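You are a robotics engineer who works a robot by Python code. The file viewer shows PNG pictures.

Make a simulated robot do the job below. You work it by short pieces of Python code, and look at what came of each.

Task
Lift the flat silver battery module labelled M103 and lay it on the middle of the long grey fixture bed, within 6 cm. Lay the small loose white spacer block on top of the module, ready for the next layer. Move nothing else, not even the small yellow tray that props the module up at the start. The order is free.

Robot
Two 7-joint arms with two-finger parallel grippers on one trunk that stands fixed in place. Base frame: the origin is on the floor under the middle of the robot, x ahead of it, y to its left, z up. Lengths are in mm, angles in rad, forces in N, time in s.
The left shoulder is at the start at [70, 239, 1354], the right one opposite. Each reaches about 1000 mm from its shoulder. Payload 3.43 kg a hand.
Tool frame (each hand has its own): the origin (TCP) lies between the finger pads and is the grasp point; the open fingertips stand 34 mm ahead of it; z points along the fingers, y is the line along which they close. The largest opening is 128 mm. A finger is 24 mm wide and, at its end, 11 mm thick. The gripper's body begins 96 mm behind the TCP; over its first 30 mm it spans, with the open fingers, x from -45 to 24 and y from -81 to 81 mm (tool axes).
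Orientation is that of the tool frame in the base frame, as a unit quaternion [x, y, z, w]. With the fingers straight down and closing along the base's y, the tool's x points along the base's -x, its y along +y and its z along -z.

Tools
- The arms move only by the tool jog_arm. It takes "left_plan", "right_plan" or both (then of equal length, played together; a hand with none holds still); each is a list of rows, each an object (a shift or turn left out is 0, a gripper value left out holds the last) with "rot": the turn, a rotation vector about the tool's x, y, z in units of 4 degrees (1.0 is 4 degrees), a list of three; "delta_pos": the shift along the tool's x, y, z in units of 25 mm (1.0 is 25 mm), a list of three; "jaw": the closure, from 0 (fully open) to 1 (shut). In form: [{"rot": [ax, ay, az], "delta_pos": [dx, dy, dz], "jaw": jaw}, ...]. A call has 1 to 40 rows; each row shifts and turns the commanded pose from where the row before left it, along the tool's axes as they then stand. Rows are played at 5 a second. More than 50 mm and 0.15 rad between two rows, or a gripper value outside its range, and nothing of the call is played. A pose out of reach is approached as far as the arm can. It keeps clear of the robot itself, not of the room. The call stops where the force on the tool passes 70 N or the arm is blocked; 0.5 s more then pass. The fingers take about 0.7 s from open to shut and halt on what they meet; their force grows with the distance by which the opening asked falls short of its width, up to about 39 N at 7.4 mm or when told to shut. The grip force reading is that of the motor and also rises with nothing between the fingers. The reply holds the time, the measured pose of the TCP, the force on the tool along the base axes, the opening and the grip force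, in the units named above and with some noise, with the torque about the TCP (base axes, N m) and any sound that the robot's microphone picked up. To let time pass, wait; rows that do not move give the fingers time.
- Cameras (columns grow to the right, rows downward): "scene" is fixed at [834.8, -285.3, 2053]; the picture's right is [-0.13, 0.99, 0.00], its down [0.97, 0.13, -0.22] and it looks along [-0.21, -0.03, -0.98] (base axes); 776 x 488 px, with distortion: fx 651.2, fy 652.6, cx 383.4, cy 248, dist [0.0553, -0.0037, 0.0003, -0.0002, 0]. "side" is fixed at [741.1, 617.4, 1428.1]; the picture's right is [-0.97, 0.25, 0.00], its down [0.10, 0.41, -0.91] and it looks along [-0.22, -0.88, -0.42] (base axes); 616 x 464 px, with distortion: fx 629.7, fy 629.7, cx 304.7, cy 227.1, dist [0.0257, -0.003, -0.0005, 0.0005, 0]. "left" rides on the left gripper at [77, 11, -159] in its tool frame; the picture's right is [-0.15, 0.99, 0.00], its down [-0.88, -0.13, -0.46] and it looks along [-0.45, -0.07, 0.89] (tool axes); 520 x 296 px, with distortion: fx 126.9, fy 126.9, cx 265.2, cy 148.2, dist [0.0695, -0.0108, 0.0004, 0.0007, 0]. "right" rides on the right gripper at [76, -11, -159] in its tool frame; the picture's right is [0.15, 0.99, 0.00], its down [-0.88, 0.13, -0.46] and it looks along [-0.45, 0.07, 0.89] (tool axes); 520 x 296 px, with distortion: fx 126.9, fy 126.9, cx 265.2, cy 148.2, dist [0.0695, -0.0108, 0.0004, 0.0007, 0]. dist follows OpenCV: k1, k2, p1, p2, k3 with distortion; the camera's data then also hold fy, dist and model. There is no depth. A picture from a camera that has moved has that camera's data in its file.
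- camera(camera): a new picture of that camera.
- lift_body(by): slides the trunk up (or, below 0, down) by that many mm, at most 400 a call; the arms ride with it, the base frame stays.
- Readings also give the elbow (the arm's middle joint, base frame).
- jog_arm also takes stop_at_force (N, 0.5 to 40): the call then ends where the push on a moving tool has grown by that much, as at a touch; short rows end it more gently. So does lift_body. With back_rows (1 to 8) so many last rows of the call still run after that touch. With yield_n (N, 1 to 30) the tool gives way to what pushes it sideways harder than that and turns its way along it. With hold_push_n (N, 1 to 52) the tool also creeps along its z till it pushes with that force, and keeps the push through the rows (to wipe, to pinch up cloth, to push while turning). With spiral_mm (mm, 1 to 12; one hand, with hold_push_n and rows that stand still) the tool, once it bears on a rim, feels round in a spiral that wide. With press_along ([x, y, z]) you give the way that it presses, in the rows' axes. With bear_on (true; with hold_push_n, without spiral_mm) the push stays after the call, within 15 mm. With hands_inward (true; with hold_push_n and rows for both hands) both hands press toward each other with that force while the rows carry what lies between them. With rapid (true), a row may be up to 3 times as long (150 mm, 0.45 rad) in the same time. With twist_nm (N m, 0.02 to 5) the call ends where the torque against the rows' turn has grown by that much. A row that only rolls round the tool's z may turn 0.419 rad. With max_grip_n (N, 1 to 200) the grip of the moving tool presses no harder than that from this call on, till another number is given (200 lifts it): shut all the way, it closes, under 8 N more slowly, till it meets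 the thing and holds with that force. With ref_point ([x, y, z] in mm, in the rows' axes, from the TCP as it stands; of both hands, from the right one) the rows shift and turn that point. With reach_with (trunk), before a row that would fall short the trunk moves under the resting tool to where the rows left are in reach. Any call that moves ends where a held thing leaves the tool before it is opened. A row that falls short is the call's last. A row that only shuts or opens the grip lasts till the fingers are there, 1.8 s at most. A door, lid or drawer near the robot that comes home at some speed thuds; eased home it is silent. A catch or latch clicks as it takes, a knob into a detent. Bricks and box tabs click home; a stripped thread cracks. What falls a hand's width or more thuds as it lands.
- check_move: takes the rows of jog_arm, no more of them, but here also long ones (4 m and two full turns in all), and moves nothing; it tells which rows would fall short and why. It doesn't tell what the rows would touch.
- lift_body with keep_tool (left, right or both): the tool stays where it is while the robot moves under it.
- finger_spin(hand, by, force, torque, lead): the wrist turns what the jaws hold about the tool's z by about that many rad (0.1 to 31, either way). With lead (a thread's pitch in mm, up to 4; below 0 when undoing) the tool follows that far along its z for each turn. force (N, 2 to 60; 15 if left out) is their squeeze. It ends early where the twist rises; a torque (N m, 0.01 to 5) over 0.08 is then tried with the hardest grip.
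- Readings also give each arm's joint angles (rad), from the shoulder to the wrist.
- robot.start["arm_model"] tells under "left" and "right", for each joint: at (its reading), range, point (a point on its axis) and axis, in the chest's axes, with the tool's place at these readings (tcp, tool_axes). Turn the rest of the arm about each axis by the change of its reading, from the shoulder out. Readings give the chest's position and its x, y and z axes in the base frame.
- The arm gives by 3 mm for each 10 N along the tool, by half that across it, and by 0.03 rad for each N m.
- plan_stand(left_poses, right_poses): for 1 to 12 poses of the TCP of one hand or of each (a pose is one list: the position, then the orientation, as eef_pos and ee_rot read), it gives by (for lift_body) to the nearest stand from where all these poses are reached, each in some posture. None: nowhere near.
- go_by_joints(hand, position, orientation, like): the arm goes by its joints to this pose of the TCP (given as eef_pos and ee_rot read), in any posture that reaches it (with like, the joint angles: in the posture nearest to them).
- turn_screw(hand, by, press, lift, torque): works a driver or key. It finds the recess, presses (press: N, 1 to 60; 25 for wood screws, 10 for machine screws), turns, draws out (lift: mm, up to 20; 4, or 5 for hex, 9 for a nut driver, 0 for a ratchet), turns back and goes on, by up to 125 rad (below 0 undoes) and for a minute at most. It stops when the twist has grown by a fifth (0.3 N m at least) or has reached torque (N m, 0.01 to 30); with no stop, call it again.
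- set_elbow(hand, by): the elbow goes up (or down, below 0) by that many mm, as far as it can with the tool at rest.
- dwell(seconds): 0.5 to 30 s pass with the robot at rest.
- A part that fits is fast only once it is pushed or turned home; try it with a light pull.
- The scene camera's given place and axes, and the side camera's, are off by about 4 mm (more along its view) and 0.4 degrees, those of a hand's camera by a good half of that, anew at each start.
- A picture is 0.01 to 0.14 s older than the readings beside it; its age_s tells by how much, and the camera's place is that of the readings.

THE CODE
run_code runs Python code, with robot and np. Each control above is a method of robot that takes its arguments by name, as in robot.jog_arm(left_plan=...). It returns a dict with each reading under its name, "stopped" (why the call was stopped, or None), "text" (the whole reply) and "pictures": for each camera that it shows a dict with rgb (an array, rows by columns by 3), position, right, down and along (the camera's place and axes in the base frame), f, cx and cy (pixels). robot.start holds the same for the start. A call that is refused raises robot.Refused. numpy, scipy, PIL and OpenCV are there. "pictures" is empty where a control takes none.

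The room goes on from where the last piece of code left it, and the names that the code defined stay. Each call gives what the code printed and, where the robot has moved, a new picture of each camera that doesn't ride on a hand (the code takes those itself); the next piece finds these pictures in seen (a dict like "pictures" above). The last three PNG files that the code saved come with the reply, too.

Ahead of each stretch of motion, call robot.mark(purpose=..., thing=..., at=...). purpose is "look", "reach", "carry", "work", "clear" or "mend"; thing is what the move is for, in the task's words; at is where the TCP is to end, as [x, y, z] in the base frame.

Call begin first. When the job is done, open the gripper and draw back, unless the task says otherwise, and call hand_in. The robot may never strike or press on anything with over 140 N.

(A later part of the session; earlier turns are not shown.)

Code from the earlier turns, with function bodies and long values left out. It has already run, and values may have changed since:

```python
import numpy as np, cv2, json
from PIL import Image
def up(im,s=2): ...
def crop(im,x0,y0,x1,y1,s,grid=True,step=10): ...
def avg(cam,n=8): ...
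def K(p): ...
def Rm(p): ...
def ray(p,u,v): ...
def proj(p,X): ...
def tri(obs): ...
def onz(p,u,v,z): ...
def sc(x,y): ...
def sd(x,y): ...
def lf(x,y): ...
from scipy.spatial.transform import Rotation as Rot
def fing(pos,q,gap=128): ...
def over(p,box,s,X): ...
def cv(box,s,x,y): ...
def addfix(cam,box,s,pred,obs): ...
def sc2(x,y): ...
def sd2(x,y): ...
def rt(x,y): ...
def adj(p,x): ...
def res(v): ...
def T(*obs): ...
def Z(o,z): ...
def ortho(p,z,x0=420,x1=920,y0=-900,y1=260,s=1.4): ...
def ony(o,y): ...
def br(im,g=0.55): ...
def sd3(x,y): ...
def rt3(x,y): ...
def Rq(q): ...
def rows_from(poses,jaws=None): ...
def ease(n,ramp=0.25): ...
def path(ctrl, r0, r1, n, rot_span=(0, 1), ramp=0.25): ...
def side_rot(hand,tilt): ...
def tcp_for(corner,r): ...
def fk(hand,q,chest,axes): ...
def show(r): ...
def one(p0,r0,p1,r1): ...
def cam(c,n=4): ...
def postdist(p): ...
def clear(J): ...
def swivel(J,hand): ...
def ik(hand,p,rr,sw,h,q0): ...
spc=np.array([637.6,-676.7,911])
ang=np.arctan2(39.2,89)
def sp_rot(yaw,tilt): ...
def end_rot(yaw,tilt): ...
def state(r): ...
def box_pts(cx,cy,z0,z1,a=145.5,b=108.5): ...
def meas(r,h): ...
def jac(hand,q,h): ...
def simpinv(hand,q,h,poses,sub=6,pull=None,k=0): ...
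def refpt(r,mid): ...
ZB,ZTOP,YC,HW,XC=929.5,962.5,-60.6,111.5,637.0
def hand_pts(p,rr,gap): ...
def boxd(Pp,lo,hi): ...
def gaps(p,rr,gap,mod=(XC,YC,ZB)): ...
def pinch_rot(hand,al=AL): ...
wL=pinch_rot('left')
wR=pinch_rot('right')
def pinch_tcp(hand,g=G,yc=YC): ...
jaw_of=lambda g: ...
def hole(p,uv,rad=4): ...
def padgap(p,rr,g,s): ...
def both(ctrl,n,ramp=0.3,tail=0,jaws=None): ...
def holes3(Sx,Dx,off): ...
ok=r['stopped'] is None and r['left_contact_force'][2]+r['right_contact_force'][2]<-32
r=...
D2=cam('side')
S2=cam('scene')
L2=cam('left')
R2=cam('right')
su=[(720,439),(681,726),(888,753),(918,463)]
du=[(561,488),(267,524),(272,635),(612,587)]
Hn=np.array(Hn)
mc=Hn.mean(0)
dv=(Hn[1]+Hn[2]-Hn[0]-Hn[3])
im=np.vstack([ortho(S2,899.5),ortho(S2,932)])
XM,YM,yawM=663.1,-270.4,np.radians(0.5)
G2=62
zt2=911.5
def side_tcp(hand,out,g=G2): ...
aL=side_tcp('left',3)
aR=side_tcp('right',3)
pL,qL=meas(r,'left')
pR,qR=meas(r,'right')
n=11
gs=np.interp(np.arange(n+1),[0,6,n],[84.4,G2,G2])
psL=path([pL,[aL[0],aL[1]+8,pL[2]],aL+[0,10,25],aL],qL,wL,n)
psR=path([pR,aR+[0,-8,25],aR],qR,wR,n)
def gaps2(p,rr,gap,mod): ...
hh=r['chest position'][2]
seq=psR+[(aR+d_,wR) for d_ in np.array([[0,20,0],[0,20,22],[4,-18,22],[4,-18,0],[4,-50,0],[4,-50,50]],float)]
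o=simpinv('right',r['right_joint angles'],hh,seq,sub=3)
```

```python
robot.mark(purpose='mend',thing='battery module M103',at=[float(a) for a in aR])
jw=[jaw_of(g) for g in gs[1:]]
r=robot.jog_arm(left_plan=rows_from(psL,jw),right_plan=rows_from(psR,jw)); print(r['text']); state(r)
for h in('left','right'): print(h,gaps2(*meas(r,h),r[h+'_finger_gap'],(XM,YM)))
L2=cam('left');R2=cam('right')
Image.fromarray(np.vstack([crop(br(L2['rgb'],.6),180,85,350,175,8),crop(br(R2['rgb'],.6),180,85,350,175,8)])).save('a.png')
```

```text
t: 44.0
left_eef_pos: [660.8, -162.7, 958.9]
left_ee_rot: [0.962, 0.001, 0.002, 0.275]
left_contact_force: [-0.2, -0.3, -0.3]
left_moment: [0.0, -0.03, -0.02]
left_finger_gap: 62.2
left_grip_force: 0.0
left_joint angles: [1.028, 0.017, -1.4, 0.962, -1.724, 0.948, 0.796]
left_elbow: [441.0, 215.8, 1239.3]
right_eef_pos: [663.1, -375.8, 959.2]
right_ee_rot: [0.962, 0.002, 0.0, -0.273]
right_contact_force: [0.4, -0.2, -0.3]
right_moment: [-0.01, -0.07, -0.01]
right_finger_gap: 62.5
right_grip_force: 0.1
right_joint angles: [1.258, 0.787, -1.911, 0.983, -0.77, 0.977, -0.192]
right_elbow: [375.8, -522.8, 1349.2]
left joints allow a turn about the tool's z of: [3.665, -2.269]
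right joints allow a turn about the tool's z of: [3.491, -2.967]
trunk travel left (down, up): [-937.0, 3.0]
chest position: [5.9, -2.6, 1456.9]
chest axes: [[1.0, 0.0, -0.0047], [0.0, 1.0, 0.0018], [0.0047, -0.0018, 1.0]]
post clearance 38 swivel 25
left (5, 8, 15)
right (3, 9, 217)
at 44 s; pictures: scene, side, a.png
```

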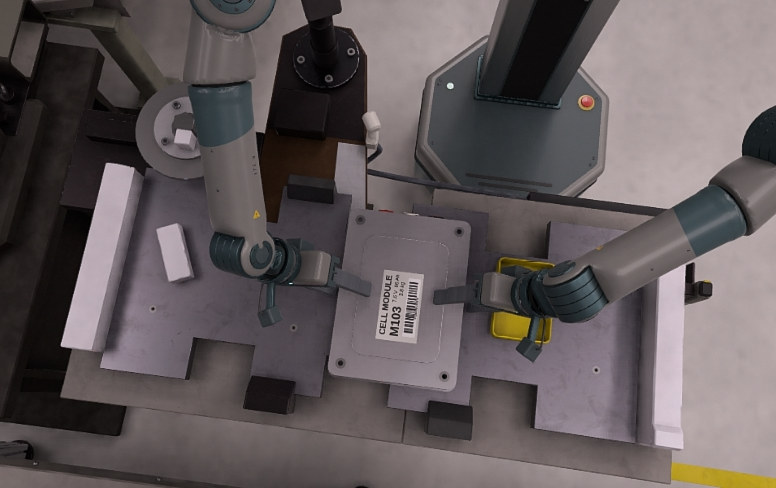

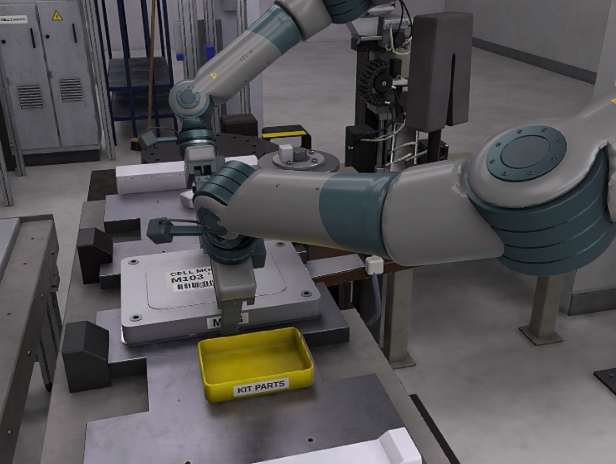

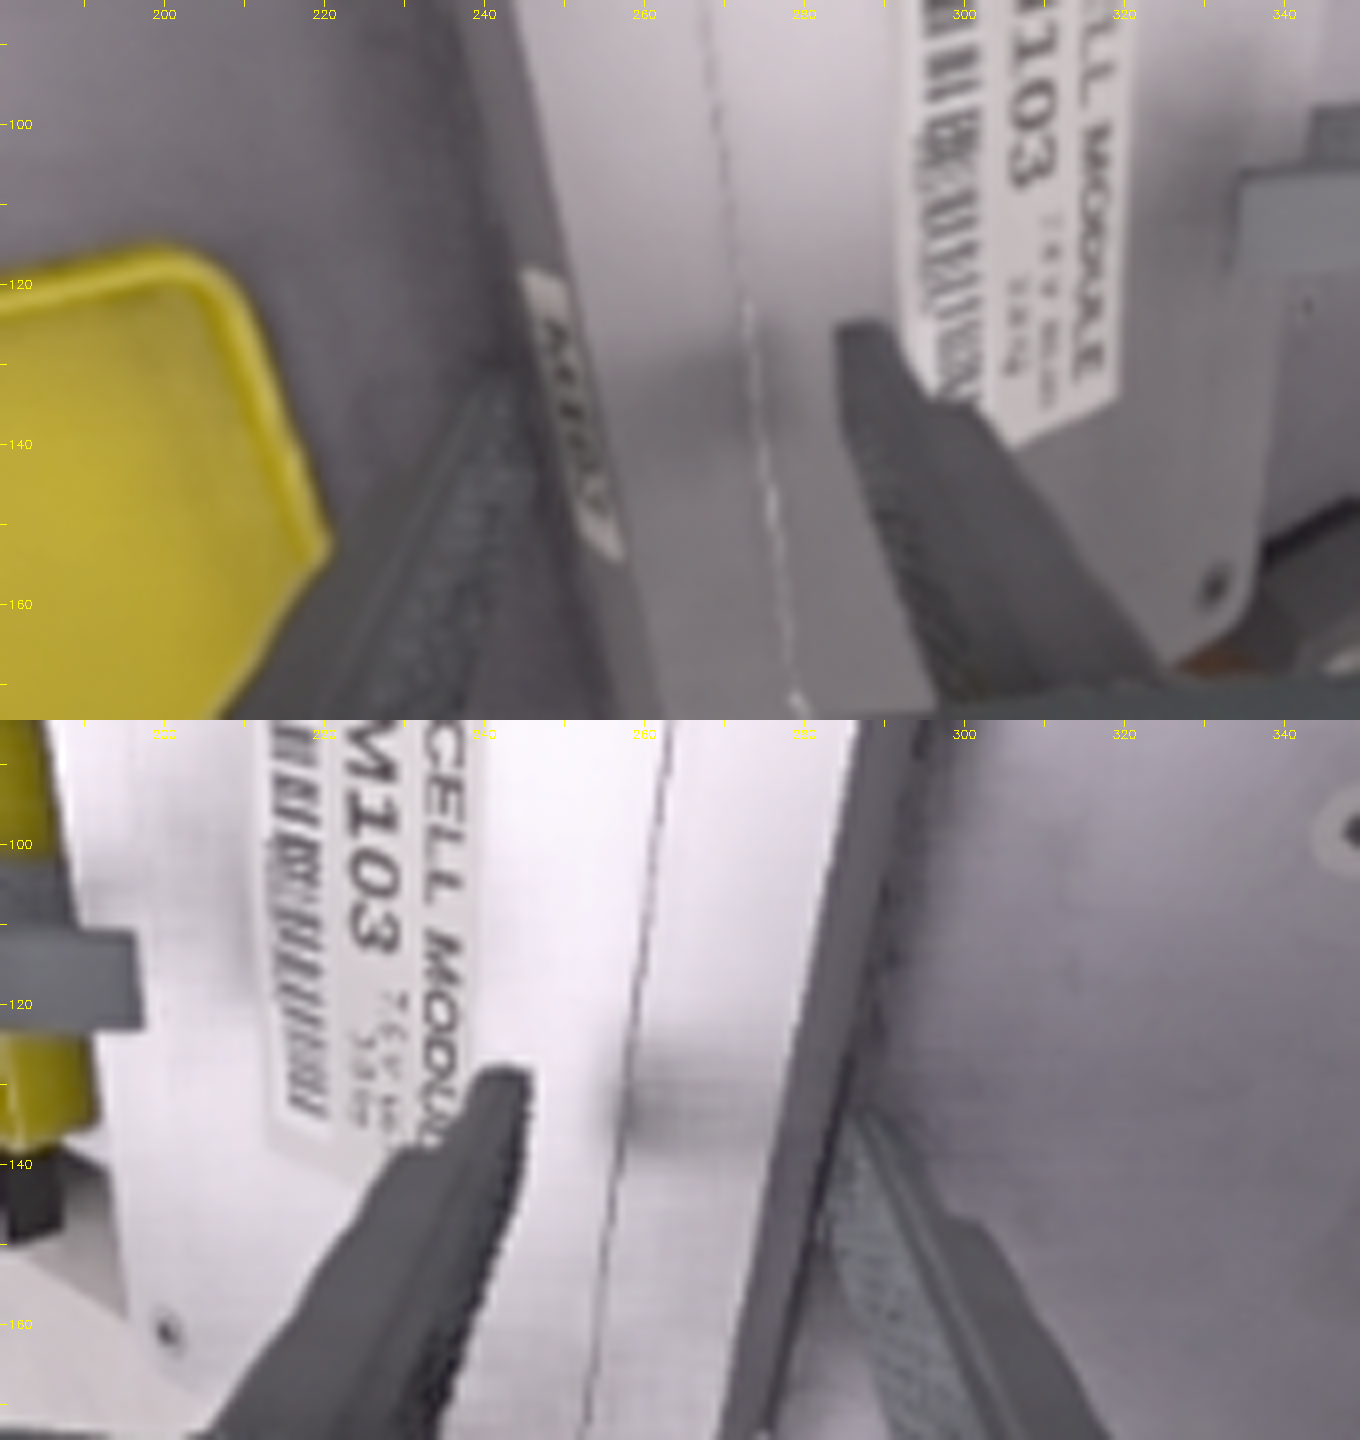

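```python
pl=both([[0,0,0],[0,0,27]],8,ramp=0.4)
z2=[{'delta_pos':[0,0,0],'rot':[0,0,0]}]*3
r_a=r
r=robot.jog_arm(left_plan=z2+pl['left_plan'],right_plan=z2+pl['right_plan'],hold_push_n=48,hands_inward=True,ref_point=refpt(r,[XM,YM,916]))
print(r['text']); state(r)
D2=cam('side',1);S2=cam('scene',1)
for X in Hn+[0,0,8]:
    print(tri([(S2,*hole(S2,proj(S2,X)[0])),(D2,*hole(D2,proj(D2,X)[0],5))]))
Image.fromarray(crop(D2['rgb'],100,220,360,420,5)).save('c.png')
```

```text
t: 46.8
left_eef_pos: [666.6, -173.2, 970.6]
left_ee_rot: [0.973, -0.002, 0.002, 0.231]
left_contact_force: [-0.5, 48.3, -17.8]
left_moment: [1.9, -0.11, -0.55]
left_finger_gap: 68.3
left_grip_force: 25.4
left_joint angles: [1.082, -0.031, -1.436, 0.935, -1.759, 1.016, 0.862]
left_elbow: [448.6, 193.6, 1258.4]
right_eef_pos: [661.8, -365.6, 977.4]
right_ee_rot: [0.972, -0.006, 0.001, -0.236]
right_contact_force: [0.0, -48.7, -17.4]
right_moment: [-1.97, -0.07, 0.04]
right_finger_gap: 68.2
right_grip_force: 25.6
right_joint angles: [1.356, 0.819, -1.99, 1.152, -0.888, 0.895, -0.002]
right_elbow: [374.3, -531.8, 1379.0]
left joints allow a turn about the tool's z of: [3.665, -2.269]
right joints allow a turn about the tool's z of: [3.316, -2.967]
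trunk travel left (down, up): [-937.0, 3.0]
chest position: [11.4, -3.8, 1456.0]
chest axes: [[1.0, 0.0, -0.0082], [0.0, 1.0, 0.0034], [0.0082, -0.0034, 1.0]]
post clearance 56 swivel 26
(array([ 538.6, -354. ,  942. ]), [2.7, 2.7])
(array([ 790.9, -357.9,  935.4]), [0.4, 0.4])
(array([ 793.2, -182.3,  933.8]), [0.3, 0.3])
(array([ 541.7, -178.9,  935.8]), [0.4, 0.4])
at 47 s; pictures: scene, side, c.png
```

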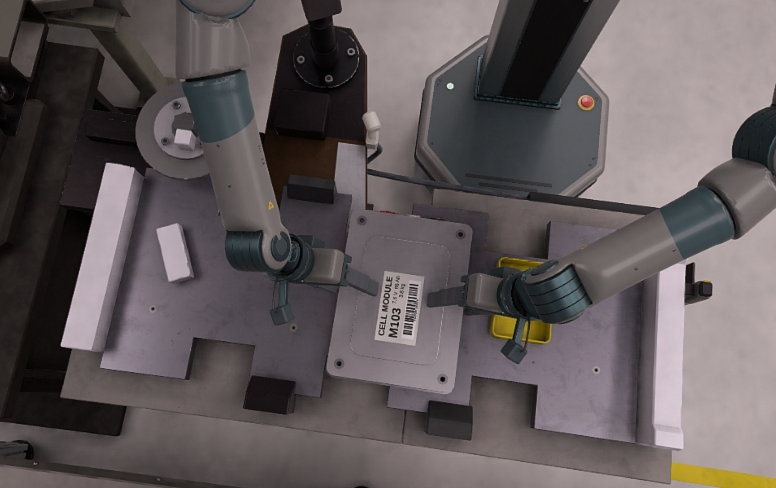

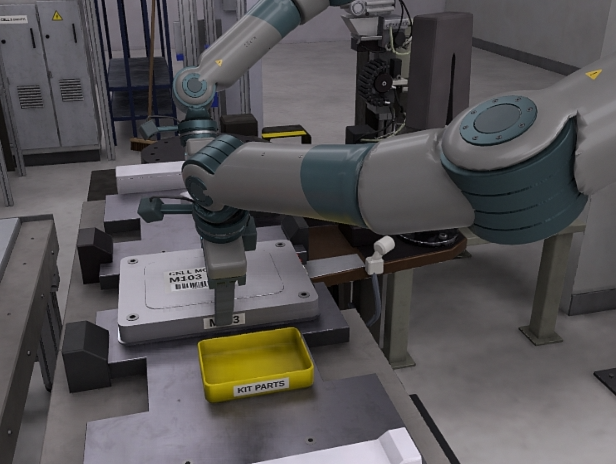

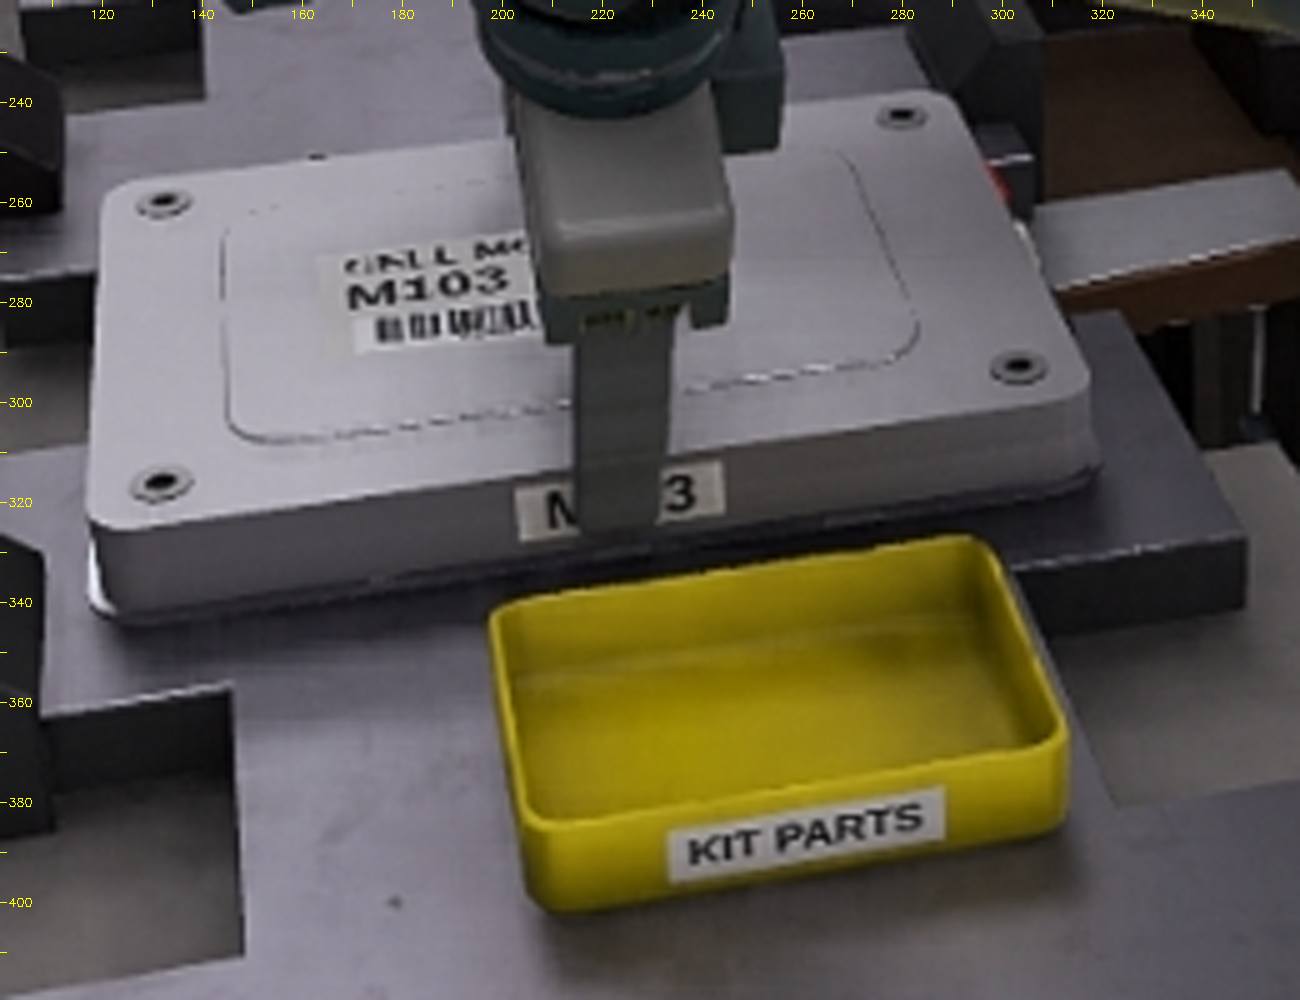

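```python
robot.mark(purpose='carry',thing='battery module M103',at=[662.0,-404.0,964.0])
pl=both([[0,0,0],[0,-22,0],[0,-38,-1],[0,-38,-4],[0,-38,-15]],11,ramp=0.35)
r=robot.jog_arm(**pl,hold_push_n=50,hands_inward=True,ref_point=refpt(r,[666,-269,918]))
print(r['text']); state(r)
D2=cam('side',2);S2=cam('scene',2)
Hm=[]
for X in Hn+[3,-37,0]:
    t=tri([(S2,*hole(S2,proj(S2,X)[0])),(D2,*hole(D2,proj(D2,X)[0],3))]); print(t); Hm.append(t[0])
print(np.mean(Hm,0))
Image.fromarray(crop(D2['rgb'],100,200,360,400,5)).save('c.png')
```

```text
t: 50.4
left_eef_pos: [661.8, -251.4, 984.7]
left_ee_rot: [0.971, 0.009, 0.0, 0.24]
left_contact_force: [-10.1, 32.5, 37.3]
left_moment: [2.46, 0.46, 0.23]
left_finger_gap: 63.8
left_grip_force: 5.4
left_joint angles: [1.105, -0.295, -1.4, 0.545, -1.698, 0.998, 0.731]
left_elbow: [428.7, 84.5, 1282.4]
right_eef_pos: [661.3, -358.9, 985.5]
right_ee_rot: [0.969, -0.002, 0.004, -0.247]
right_contact_force: [-1.4, -22.6, 28.0]
right_moment: [-1.75, 0.32, 0.18]
right_finger_gap: 63.1
right_grip_force: 3.7
right_joint angles: [1.325, 0.794, -1.946, 1.079, -0.855, 0.939, -0.056]
right_elbow: [379.7, -522.8, 1366.7]
left joints allow a turn about the tool's z of: [3.665, -2.269]
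right joints allow a turn about the tool's z of: [3.491, -2.967]
trunk travel left (down, up): [-937.0, 3.0]
chest position: [-6.0, 3.5, 1457.1]
chest axes: [[1.0, -0.0003, 0.0034], [0.0003, 1.0, -0.0016], [-0.0034, 0.0016, 1.0]]
post clearance 53 swivel 25
(array([ 539.1, -399.6,  931.8]), [0.0, 0.0])
(array([ 791.2, -397. ,  932.3]), [0.1, 0.1])
(array([ 789.8, -221.1,  932.5]), [0.0, 0.0])
(array([ 537.6, -223.6,  933.3]), [0.2, 0.2])
[ 664.425 -310.325  932.475]
at 50 s; pictures: scene, side, c.png
```

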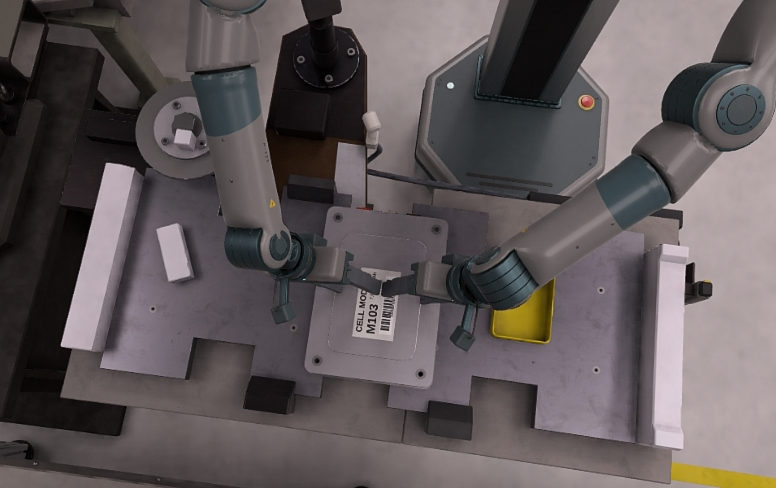

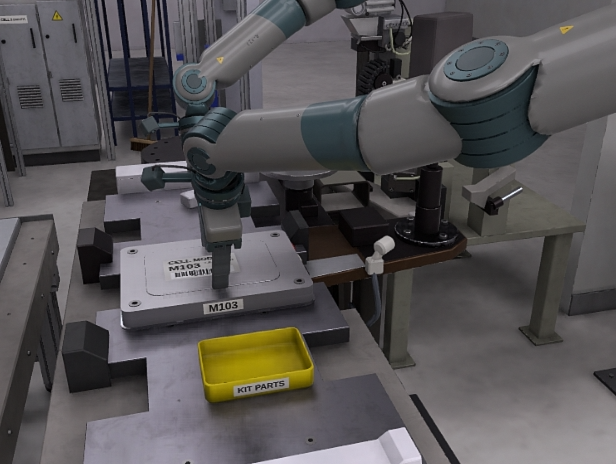

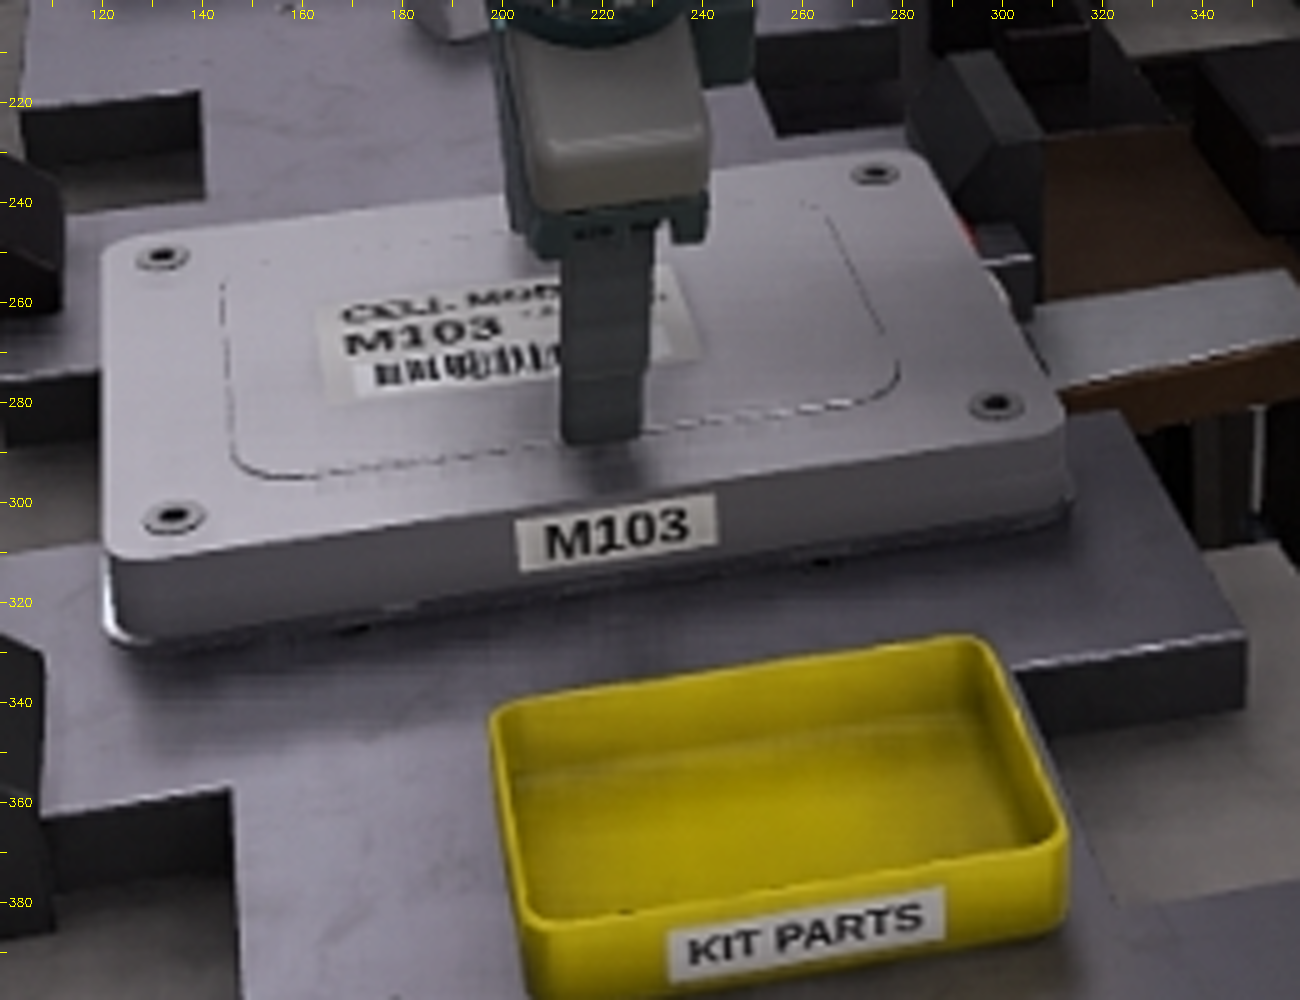

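```python
MC=np.mean(Hm,0)
pL,qL=meas(r,'left'); pR,qR=meas(r,'right')
cL=pL+[3,-12,-9]; cR=pR+[0,9,-7]     # about where the aims stand under the load
rS=end_rot(np.radians(23.8),-20)
def sp_tcp(c,rr,zb): return np.array([c[0],c[1],zb+15.5])+rr.apply([0,0,5.5-34])
gS=sp_tcp(spc,rS,899.5); preS=gS-rS.apply([0,0,75]); print(gS,preS)
n=20
restL=np.array([590,10,1130.])
psL=path([cL,cL+[-8,45,50],cL+[-15,110,110],restL],wL,pinch_rot('left',15),n,rot_span=(0.2,1))
psR=path([cR,cR+[0,-45,55],preS+[0,60,70],preS],wR,rS,n,rot_span=(0.1,0.97))
gs=np.interp(np.arange(n+1),[0,6,13,n],[62,62,128,128]); jw=[jaw_of(g) for g in gs[1:]]
def gaps3(p,rr,gap):
    Pp=hand_pts(p,rr,gap)
    return (round(boxd(Pp,[MC[0]-152,MC[1]-HW,899],[MC[0]+152,MC[1]+HW,935])),round(Pp[:,2].min()-899.5))
from scipy.spatial.distance import cdist
print([(gaps3(*psL[i],gs[i])[0],gaps3(*psR[i],gs[i]),int(cdist(hand_pts(*psL[i],gs[i]),hand_pts(*psR[i],gs[i])).min())) for i in range(n+1)])
o=simpinv('right',r['right_joint angles'],r['chest position'][2],psR+[(gS,rS)],sub=3); print([(int(clear(j)-50),int(swivel(j,'right'))) for q,j in o],o[-1][0].round(2))
print(robot.check_move(left_plan=rows_from(psL,jw),right_plan=rows_from(psR,jw))['text'])
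```

```text
[ 633.66641233 -667.78136285  941.78123969] [ 623.31486582 -644.3112651  1012.25818625]
[(0, (0, 28), 4), (0, (0, 30), 3), (0, (1, 37), 5), (9, (10, 45), 16), (21, (20, 55), 43), (34, (29, 65), 76), (49, (42, 74), 110), (67, (56, 80), 139), (86, (73, 86), 172), (106, (83, 92), 206), (127, (90, 97), 237), (141, (99, 101), 247), (151, (114, 104), 262), (162, (133, 106), 281), (172, (157, 106), 308), (183, (175, 104), 338), (194, (183, 100), 363), (205, (188, 93), 389), (214, (191, 85), 411), (220, (193, 79), 426), (222, (192, 77), 431)]
[(48, 23), (49, 23), (51, 23), (56, 23), (63, 23), (69, 23), (75, 23), (80, 24), (84, 24), (88, 25), (91, 26), (94, 26), (96, 27), (98, 27), (99, 28), (99, 29), (97, 30), (95, 31), (93, 32), (92, 32), (51, 38)] [ 1.34  0.92 -2.16  0.97 -1.66  0.77 -1.71]
Traceback (most recent call last):
  File "code34", line 19, in <module>
    print(robot.check_move(left_plan=rows_from(psL,jw),right_plan=rows_from(psR,jw))['text'])
                                                                  ~~~~~~~~~^^^^^^^^
  File "code9", line 10, in rows_from
    assert np.linalg.norm(d)<=50 and np.linalg.norm(w)<=0.15,(i,d,w)
           ^^^^^^^^^^^^^^^^^^^^^^^^^^^^^^^^^^^^^^^^^^^^^^^^^
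AssertionError: (6, array([ -6.193221  ,  11.34629149, -14.82954164]), array([-0.04934883, -0.05457066, -0.13137443]))
at 50 s; pictures: none, as the robot has not moved
```

```python
flip=Rot.from_euler('z',np.pi)
rS=end_rot(np.radians(23.8),-20)*flip
gS=sp_tcp(spc,rS,899.5); preS=gS-rS.apply([0,0,75]); print(gS,preS,np.degrees((wR.inv()*rS).magnitude()))
n=21
psL=path([cL,cL+[-8,45,50],cL+[-15,110,110],restL],wL,pinch_rot('left',15),n,rot_span=(0.2,1))
psR=path([cR,cR+[0,-45,55],preS+[0,60,70],preS],wR,rS,n,rot_span=(0.08,1))
gs=np.interp(np.arange(n+1),[0,6,13,n],[62,62,128,128]); jw=[jaw_of(g) for g in gs[1:]]
print([(gaps3(*psL[i],gs[i])[0],gaps3(*psR[i],gs[i]),int(cdist(hand_pts(*psL[i],gs[i]),hand_pts(*psR[i],gs[i])).min())) for i in range(n+1)])
o=simpinv('right',r['right_joint angles'],r['chest position'][2],psR+[(gS,rS)],sub=3); cl=[int(clear(j)-50) for q,j in o]; print(cl,[int(swivel(j,'right')) for q,j in o],o[-1][0].round(2))
ck=robot.check_move(left_plan=rows_from(psL,jw),right_plan=rows_from(psR,jw))['text']; print(ck)
if 'every row is in reach' in ck and min(cl)>30:
    robot.mark(purpose='clear',thing='battery module M103',at=[float(a) for a in restL])
    robot.mark(purpose='reach',thing='white spacer block',at=[float(a) for a in gS])
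    r=robot.jog_arm(left_plan=rows_from(psL,jw),right_plan=rows_from(psR,jw)); print(r['text']); state(r)
    R2=cam('right'); S2=cam('scene'); D2=cam('side')
    SP=np.array([[601.2,-714.5,923],[585,-678.2,923],[673.2,-638.9,923],[690.9,-675.3,923]])
    Image.fromarray(over(R2,(160,60,370,200),7,np.vstack([SP,SP-[0,0,23.5]]))).save('a.png')
    for X in Hm: print(tri([(S2,*hole(S2,proj(S2,X)[0])),(D2,*hole(D2,proj(D2,X)[0],3))]))
```

```text
[ 633.66641233 -667.78136285  941.78123969] [ 623.31486582 -644.3112651  1012.25818625] 79.84833521390333
[(0, (0, 28), 4), (0, (0, 30), 4), (0, (0, 36), 5), (7, (8, 44), 13), (19, (18, 53), 37), (31, (28, 63), 67), (45, (38, 72), 100), (61, (52, 77), 125), (79, (70, 83), 152), (98, (83, 87), 180), (118, (86, 92), 208), (136, (91, 95), 233), (146, (96, 98), 254), (156, (104, 100), 277), (165, (115, 102), 307), (176, (129, 102), 338), (186, (145, 100), 369), (196, (161, 96), 396), (206, (176, 90), 421), (215, (188, 84), 441), (220, (193, 79), 453), (222, (193, 77), 457)]
[48, 49, 51, 57, 66, 75, 85, 93, 101, 107, 112, 116, 119, 121, 122, 122, 121, 119, 117, 114, 113, 68] [23, 23, 23, 23, 24, 25, 26, 27, 29, 30, 31, 32, 33, 35, 36, 38, 40, 42, 43, 44, 45, 50] [ 1.44  0.86 -2.42  0.97 -1.48  0.66  1.43]
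every row is in reach
t: 55.9
left_eef_pos: [586.2, 7.6, 1123.8]
left_ee_rot: [0.991, 0.003, -0.001, 0.131]
left_contact_force: [-0.3, 0.4, 0.8]
left_moment: [-0.01, -0.03, 0.0]
left_finger_gap: 128.0
left_grip_force: 0.0
left_joint angles: [1.3, 0.426, -1.463, 1.742, -1.745, 1.349, 1.297]
left_elbow: [461.1, 388.1, 1349.5]
right_eef_pos: [624.8, -641.0, 1005.2]
right_ee_rot: [0.824, -0.538, 0.146, 0.095]
right_contact_force: [-0.7, -0.1, -0.4]
right_moment: [0.01, 0.01, 0.0]
right_finger_gap: 128.1
right_grip_force: 0.1
right_joint angles: [1.525, 1.033, -2.183, 1.302, -1.841, 0.915, 1.646]
right_elbow: [312.8, -593.6, 1425.3]
left joints allow a turn about the tool's z of: [4.189, -1.745]
right joints allow a turn about the tool's z of: [1.396, -4.538]
trunk travel left (down, up): [-937.0, 3.0]
chest position: [6.0, -2.1, 1454.9]
chest axes: [[1.0, 0.0, -0.0043], [0.0, 1.0, 0.0016], [0.0043, -0.0016, 1.0]]
post clearance 88 swivel 32
(array([ 539.2, -399.4,  932.1]), [0.1, 0.1])
(array([ 791.2, -397. ,  932.3]), [0.1, 0.1])
(array([ 789.7, -221.1,  932.6]), [0.0, 0.0])
(array([ 537.8, -223.4,  933.4]), [0.2, 0.2])
at 56 s; pictures: scene, side, a.png
```

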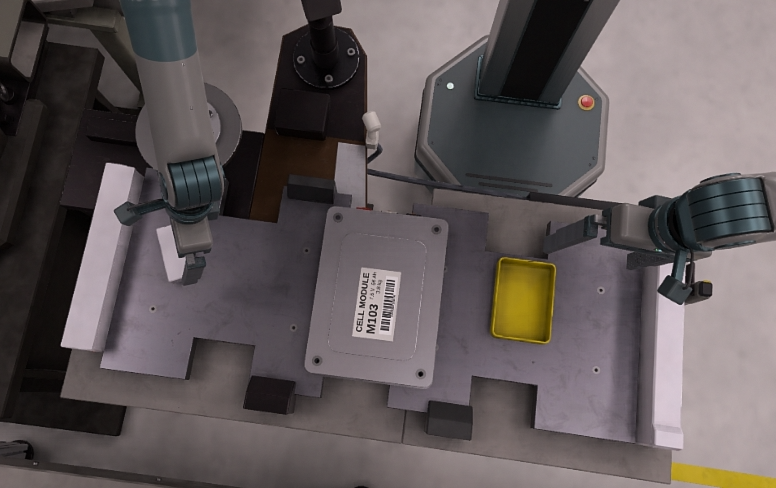

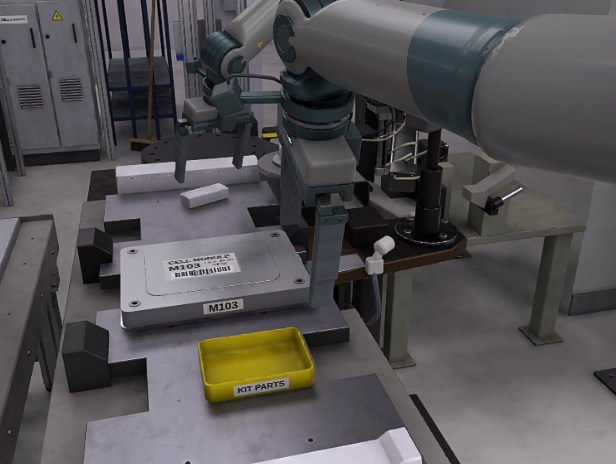

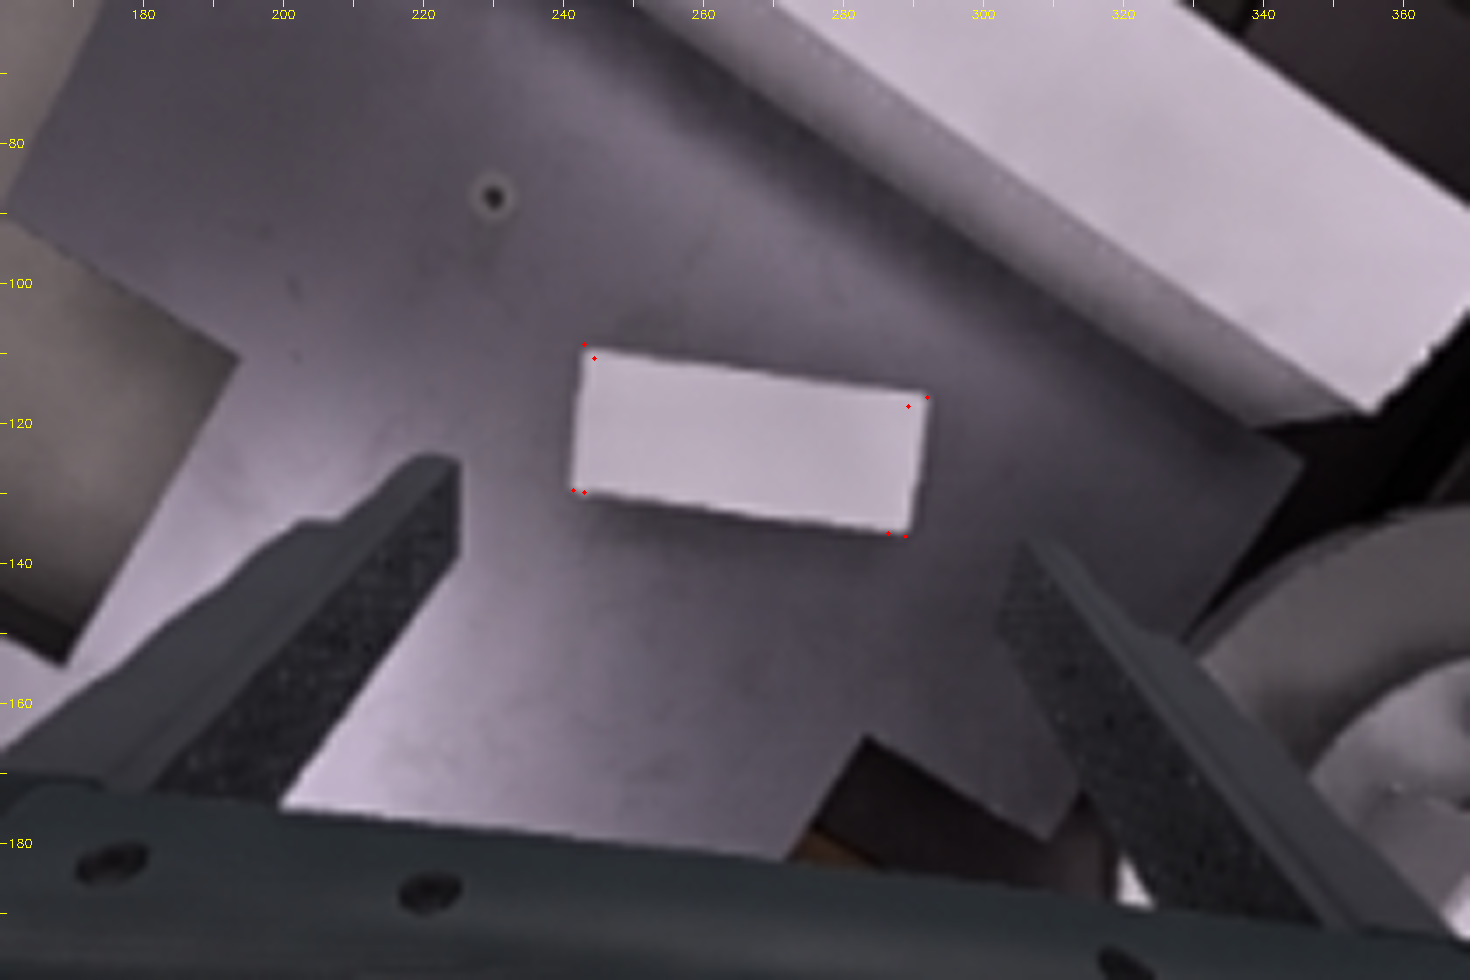

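```python
pR,qR=meas(r,'right')
ps=path([pR,gS],qR,rS,7,ramp=0.4)
o=simpinv('right',r['right_joint angles'],r['chest position'][2],ps,sub=3); print([int(clear(j)-50) for q,j in o])
robot.mark(purpose='reach',thing='white spacer block',at=[float(a) for a in gS])
rows=rows_from(ps,[0]*7)+[{'delta_pos':[0,0,0],'rot':[0,0,0],'jaw':1.0}]
r=robot.jog_arm(right_plan=rows,max_grip_n=22); print(r['text']); state(r)
R2=cam('right',2)
Image.fromarray(crop(R2['rgb'],160,60,370,200,6)).save('a.png')
```

```text
[87, 83, 77, 70, 63, 57, 54]
t: 59.4
left_eef_pos: [586.2, 6.9, 1124.2]
left_ee_rot: [0.991, 0.003, -0.001, 0.132]
left_contact_force: [0.1, 0.1, 0.7]
left_moment: [0.01, 0.01, -0.01]
left_finger_gap: 128.0
left_grip_force: 0.1
left_joint angles: [1.3, 0.426, -1.463, 1.744, -1.745, 1.349, 1.297]
left_elbow: [461.1, 388.1, 1349.5]
right_eef_pos: [633.1, -668.9, 940.8]
right_ee_rot: [0.825, -0.538, 0.144, 0.094]
right_contact_force: [-0.1, 1.1, 0.5]
right_moment: [-0.03, 0.06, 0.04]
right_finger_gap: 99.5
right_grip_force: 19.1
right_joint angles: [1.351, 0.946, -2.136, 1.049, -1.735, 0.785, 1.504]
right_elbow: [333.4, -572.1, 1378.6]
right joints allow a turn about the tool's z of: [1.571, -4.363]
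trunk travel left (down, up): [-937.0, 3.0]
chest position: [5.9, -1.7, 1454.9]
chest axes: [[1.0, 0.0, -0.0042], [0.0, 1.0, 0.0013], [0.0042, -0.0013, 1.0]]
post clearance 52 swivel 37
at 59 s; pictures: scene, side, a.png
```

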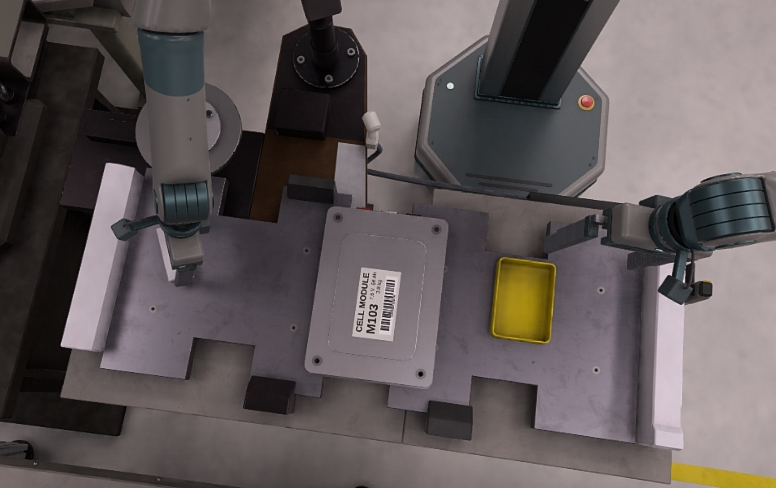

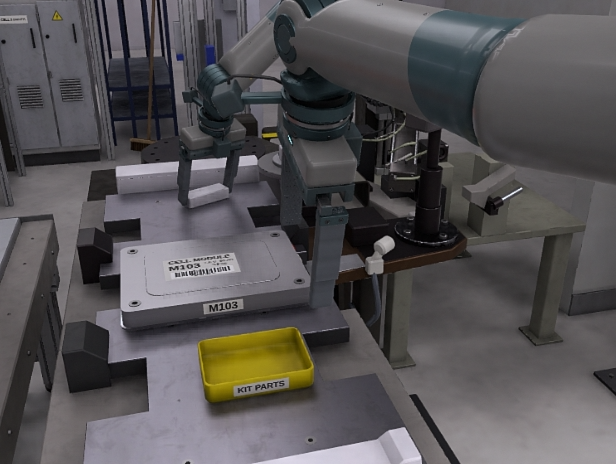

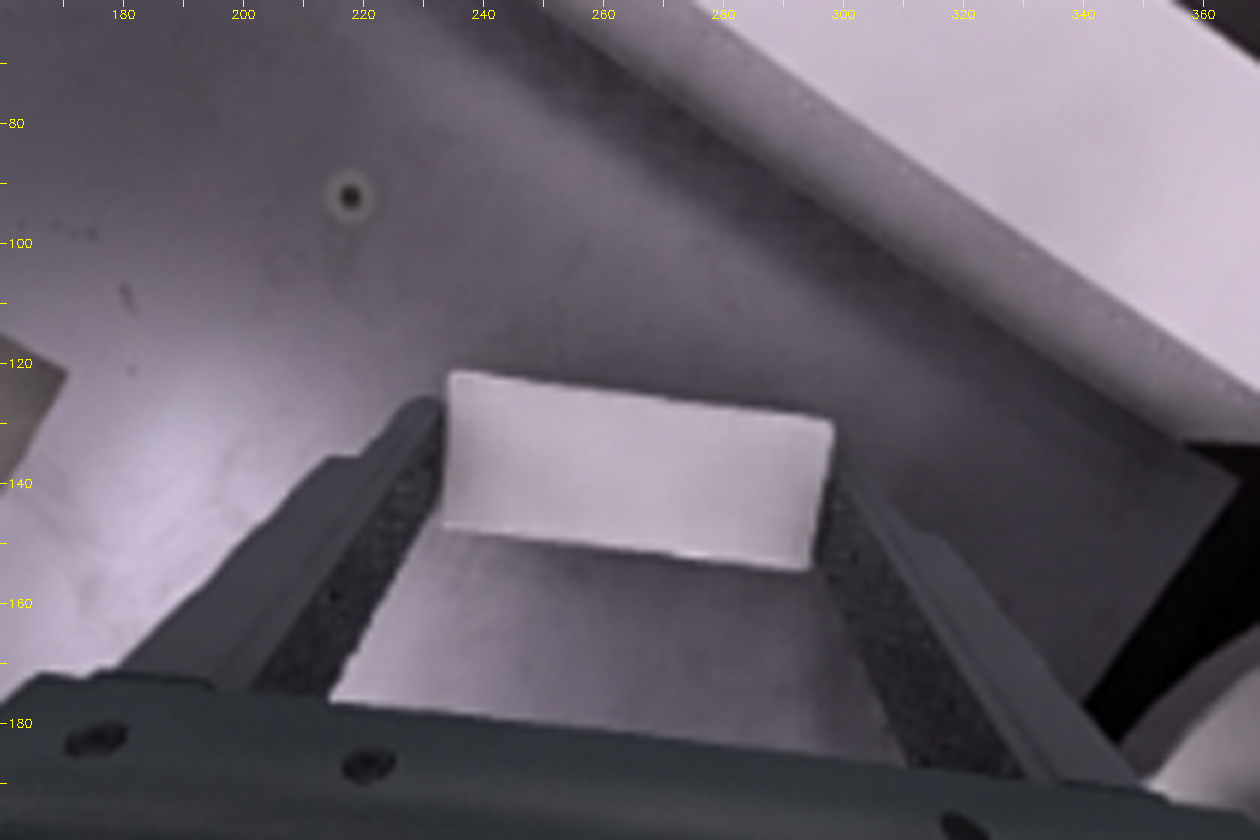

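```python
pR,qR=meas(r,'right')
turn=Rot.from_euler('z',np.radians(0.6-23.8))
rP=turn*qR
off=pR-np.array([spc[0],spc[1],899.5])
pP=np.array([MC[0],MC[1],934.5])+turn.apply(off)
hov=pP+[0,0,9]
ps=path([pR,pR+[0,0,120],hov+[0,-20,90],hov],qR,rP,20,rot_span=(0.1,0.9),ramp=0.3)
o=simpinv('right',r['right_joint angles'],r['chest position'][2],ps,sub=3); print([int(clear(j)-50) for q,j in o]); print([(int(p[1]),int(p[2]-off[2])) for p,_ in ps])
robot.mark(purpose='carry',thing='white spacer block',at=[float(a) for a in pP])
r=robot.jog_arm(right_plan=rows_from(ps)); print(r['stopped'],r['right_eef_pos'],r['right_finger_gap'],r['right_contact_force'],hov); state(r)
if r['stopped'] is None and 95<r['right_finger_gap']<103:
    p1,q1=meas(r,'right')
    ps2=path([p1,[p1[0],p1[1],pP[2]-3]],rP,rP,4,ramp=0.05)
    r=robot.jog_arm(right_plan=rows_from(ps2),stop_at_force=3); print(r['text'])
print(pP)
R2=cam('right',2)
Image.fromarray(crop(R2['rgb'],160,60,370,200,6)).save('a.png')
```

```text
[55, 60, 69, 78, 86, 91, 96, 99, 101, 103, 104, 105, 106, 107, 108, 110, 110, 109, 108, 108]
[(-668, 899), (-668, 903), (-667, 913), (-661, 929), (-647, 946), (-627, 962), (-603, 974), (-577, 984), (-551, 991), (-524, 996), (-496, 999), (-469, 1001), (-441, 1001), (-414, 999), (-387, 995), (-360, 989), (-336, 980), (-318, 968), (-306, 956), (-302, 946), (-301, 943)]
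stopped in row 11 (right hand): the held thing left the tool; the commanded pose is now the measured one [647.0, -519.0, 1040.2] 79.5 [0.2, 0.4, -0.3] [ 663.36163787 -301.38300576  984.8       ]
post clearance 97 swivel 27
[ 663.36163787 -301.38300576  975.8       ]
at 63 s; pictures: scene, side, a.png
```

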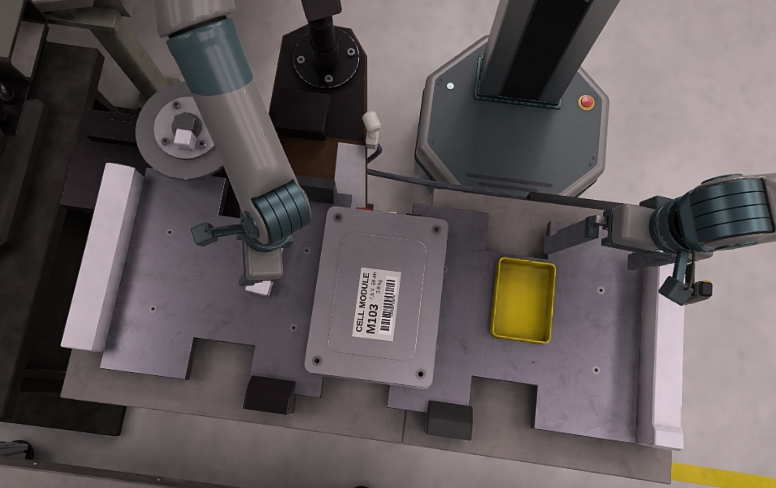

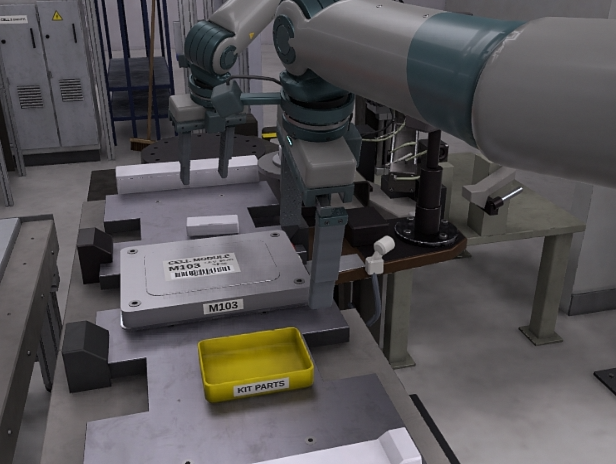

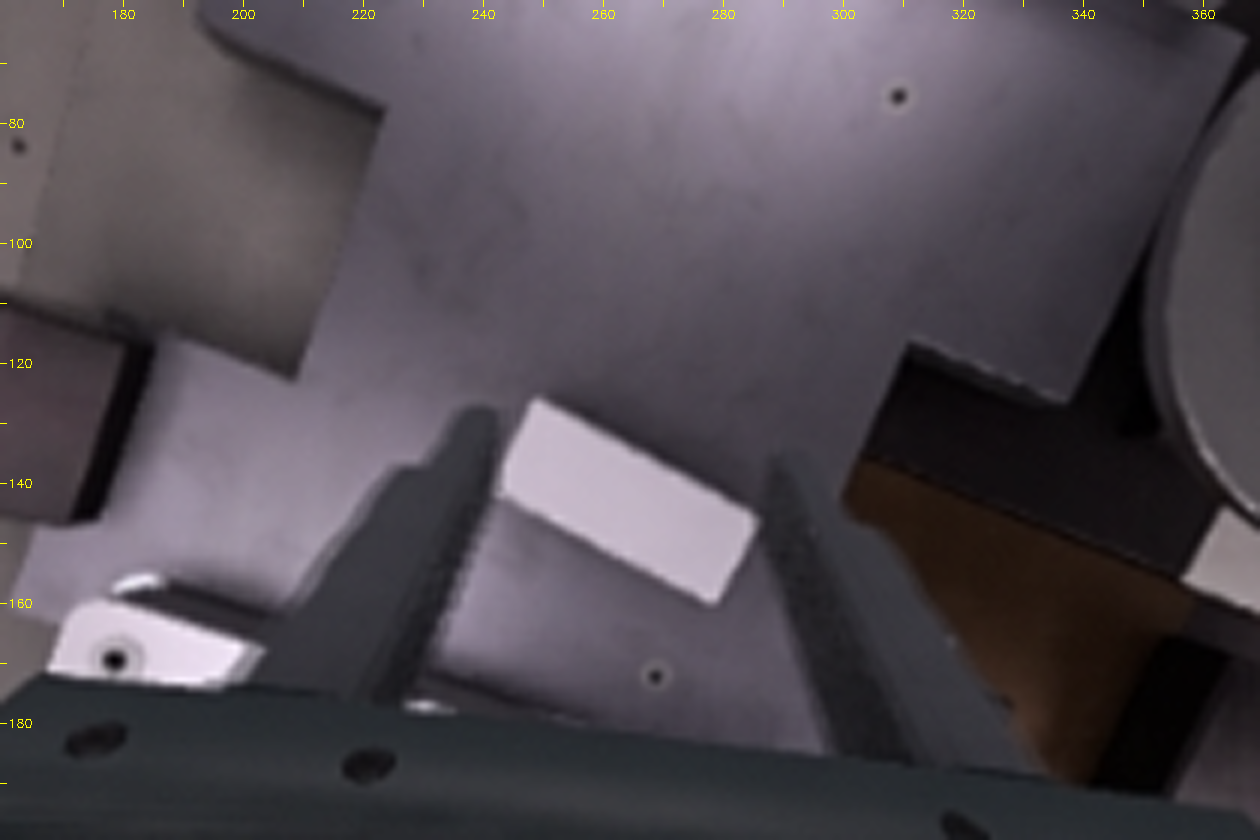

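```python
print(r['text'])
R2=cam('right'); S2=cam('scene'); D2=cam('side')
def rr4(x,y): return (R2,160+x/6-.5,60+y/6-.5)
cs=np.array([onz(*rr4(*p),923) for p in [(538,396),(761,518),(716,607),(496,488)]]); print(cs,cs.mean(0))
dv=cs[0]+cs[3]-cs[1]-cs[2]; print(np.degrees(np.arctan2(dv[1],dv[0])),np.linalg.norm(dv)/2,np.linalg.norm(cs[0]+cs[1]-cs[2]-cs[3])/2)
BB=np.vstack([cs,cs-[0,0,23.5]])
Image.fromarray(over(D2,(175,200,255,250),14,BB)).save('a.png')
Image.fromarray(over(S2,(225,230,305,310),10,BB)).save('b.png')
Image.fromarray(over(R2,(220,110,310,175),12,BB)).save('c.png')
```

```text
t: 62.0
left_eef_pos: [586.0, 6.5, 1124.5]
left_ee_rot: [0.991, 0.003, -0.001, 0.131]
left_contact_force: [-0.1, -0.7, 0.5]
left_moment: [-0.01, 0.02, 0.0]
left_finger_gap: 128.0
left_grip_force: 0.0
left_joint angles: [1.304, 0.426, -1.461, 1.747, -1.744, 1.353, 1.3]
left_elbow: [459.8, 388.1, 1348.3]
right_eef_pos: [647.0, -519.0, 1040.2]
right_ee_rot: [0.774, -0.61, 0.135, 0.106]
right_contact_force: [0.2, 0.4, -0.3]
right_moment: [0.05, 0.03, -0.01]
right_finger_gap: 79.5
right_grip_force: 0.1
right_joint angles: [1.583, 0.902, -2.135, 1.461, -1.861, 1.15, 2.04]
right_elbow: [354.3, -558.8, 1438.5]
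right joints allow a turn about the tool's z of: [1.047, -5.061]
trunk travel left (down, up): [-939.0, 1.0]
chest position: [6.6, -1.8, 1452.1]
chest axes: [[1.0, 0.0002, -0.0044], [-0.0002, 1.0, 0.0015], [0.0044, -0.0015, 1.0]]
stopped in row 11 (right hand): the held thing left the tool; the commanded pose is now the measured one
[[ 687.4 -540.2  923. ]
 [ 591.3 -528.8  923. ]
 [ 594.1 -489.9  923. ]
 [ 689.9 -502.3  923. ]] [ 640.675 -515.3    923.   ]
-7.069888932128846 96.68512036502824 38.491330192655084
at 65 s; pictures: a.png, b.png, c.png
```

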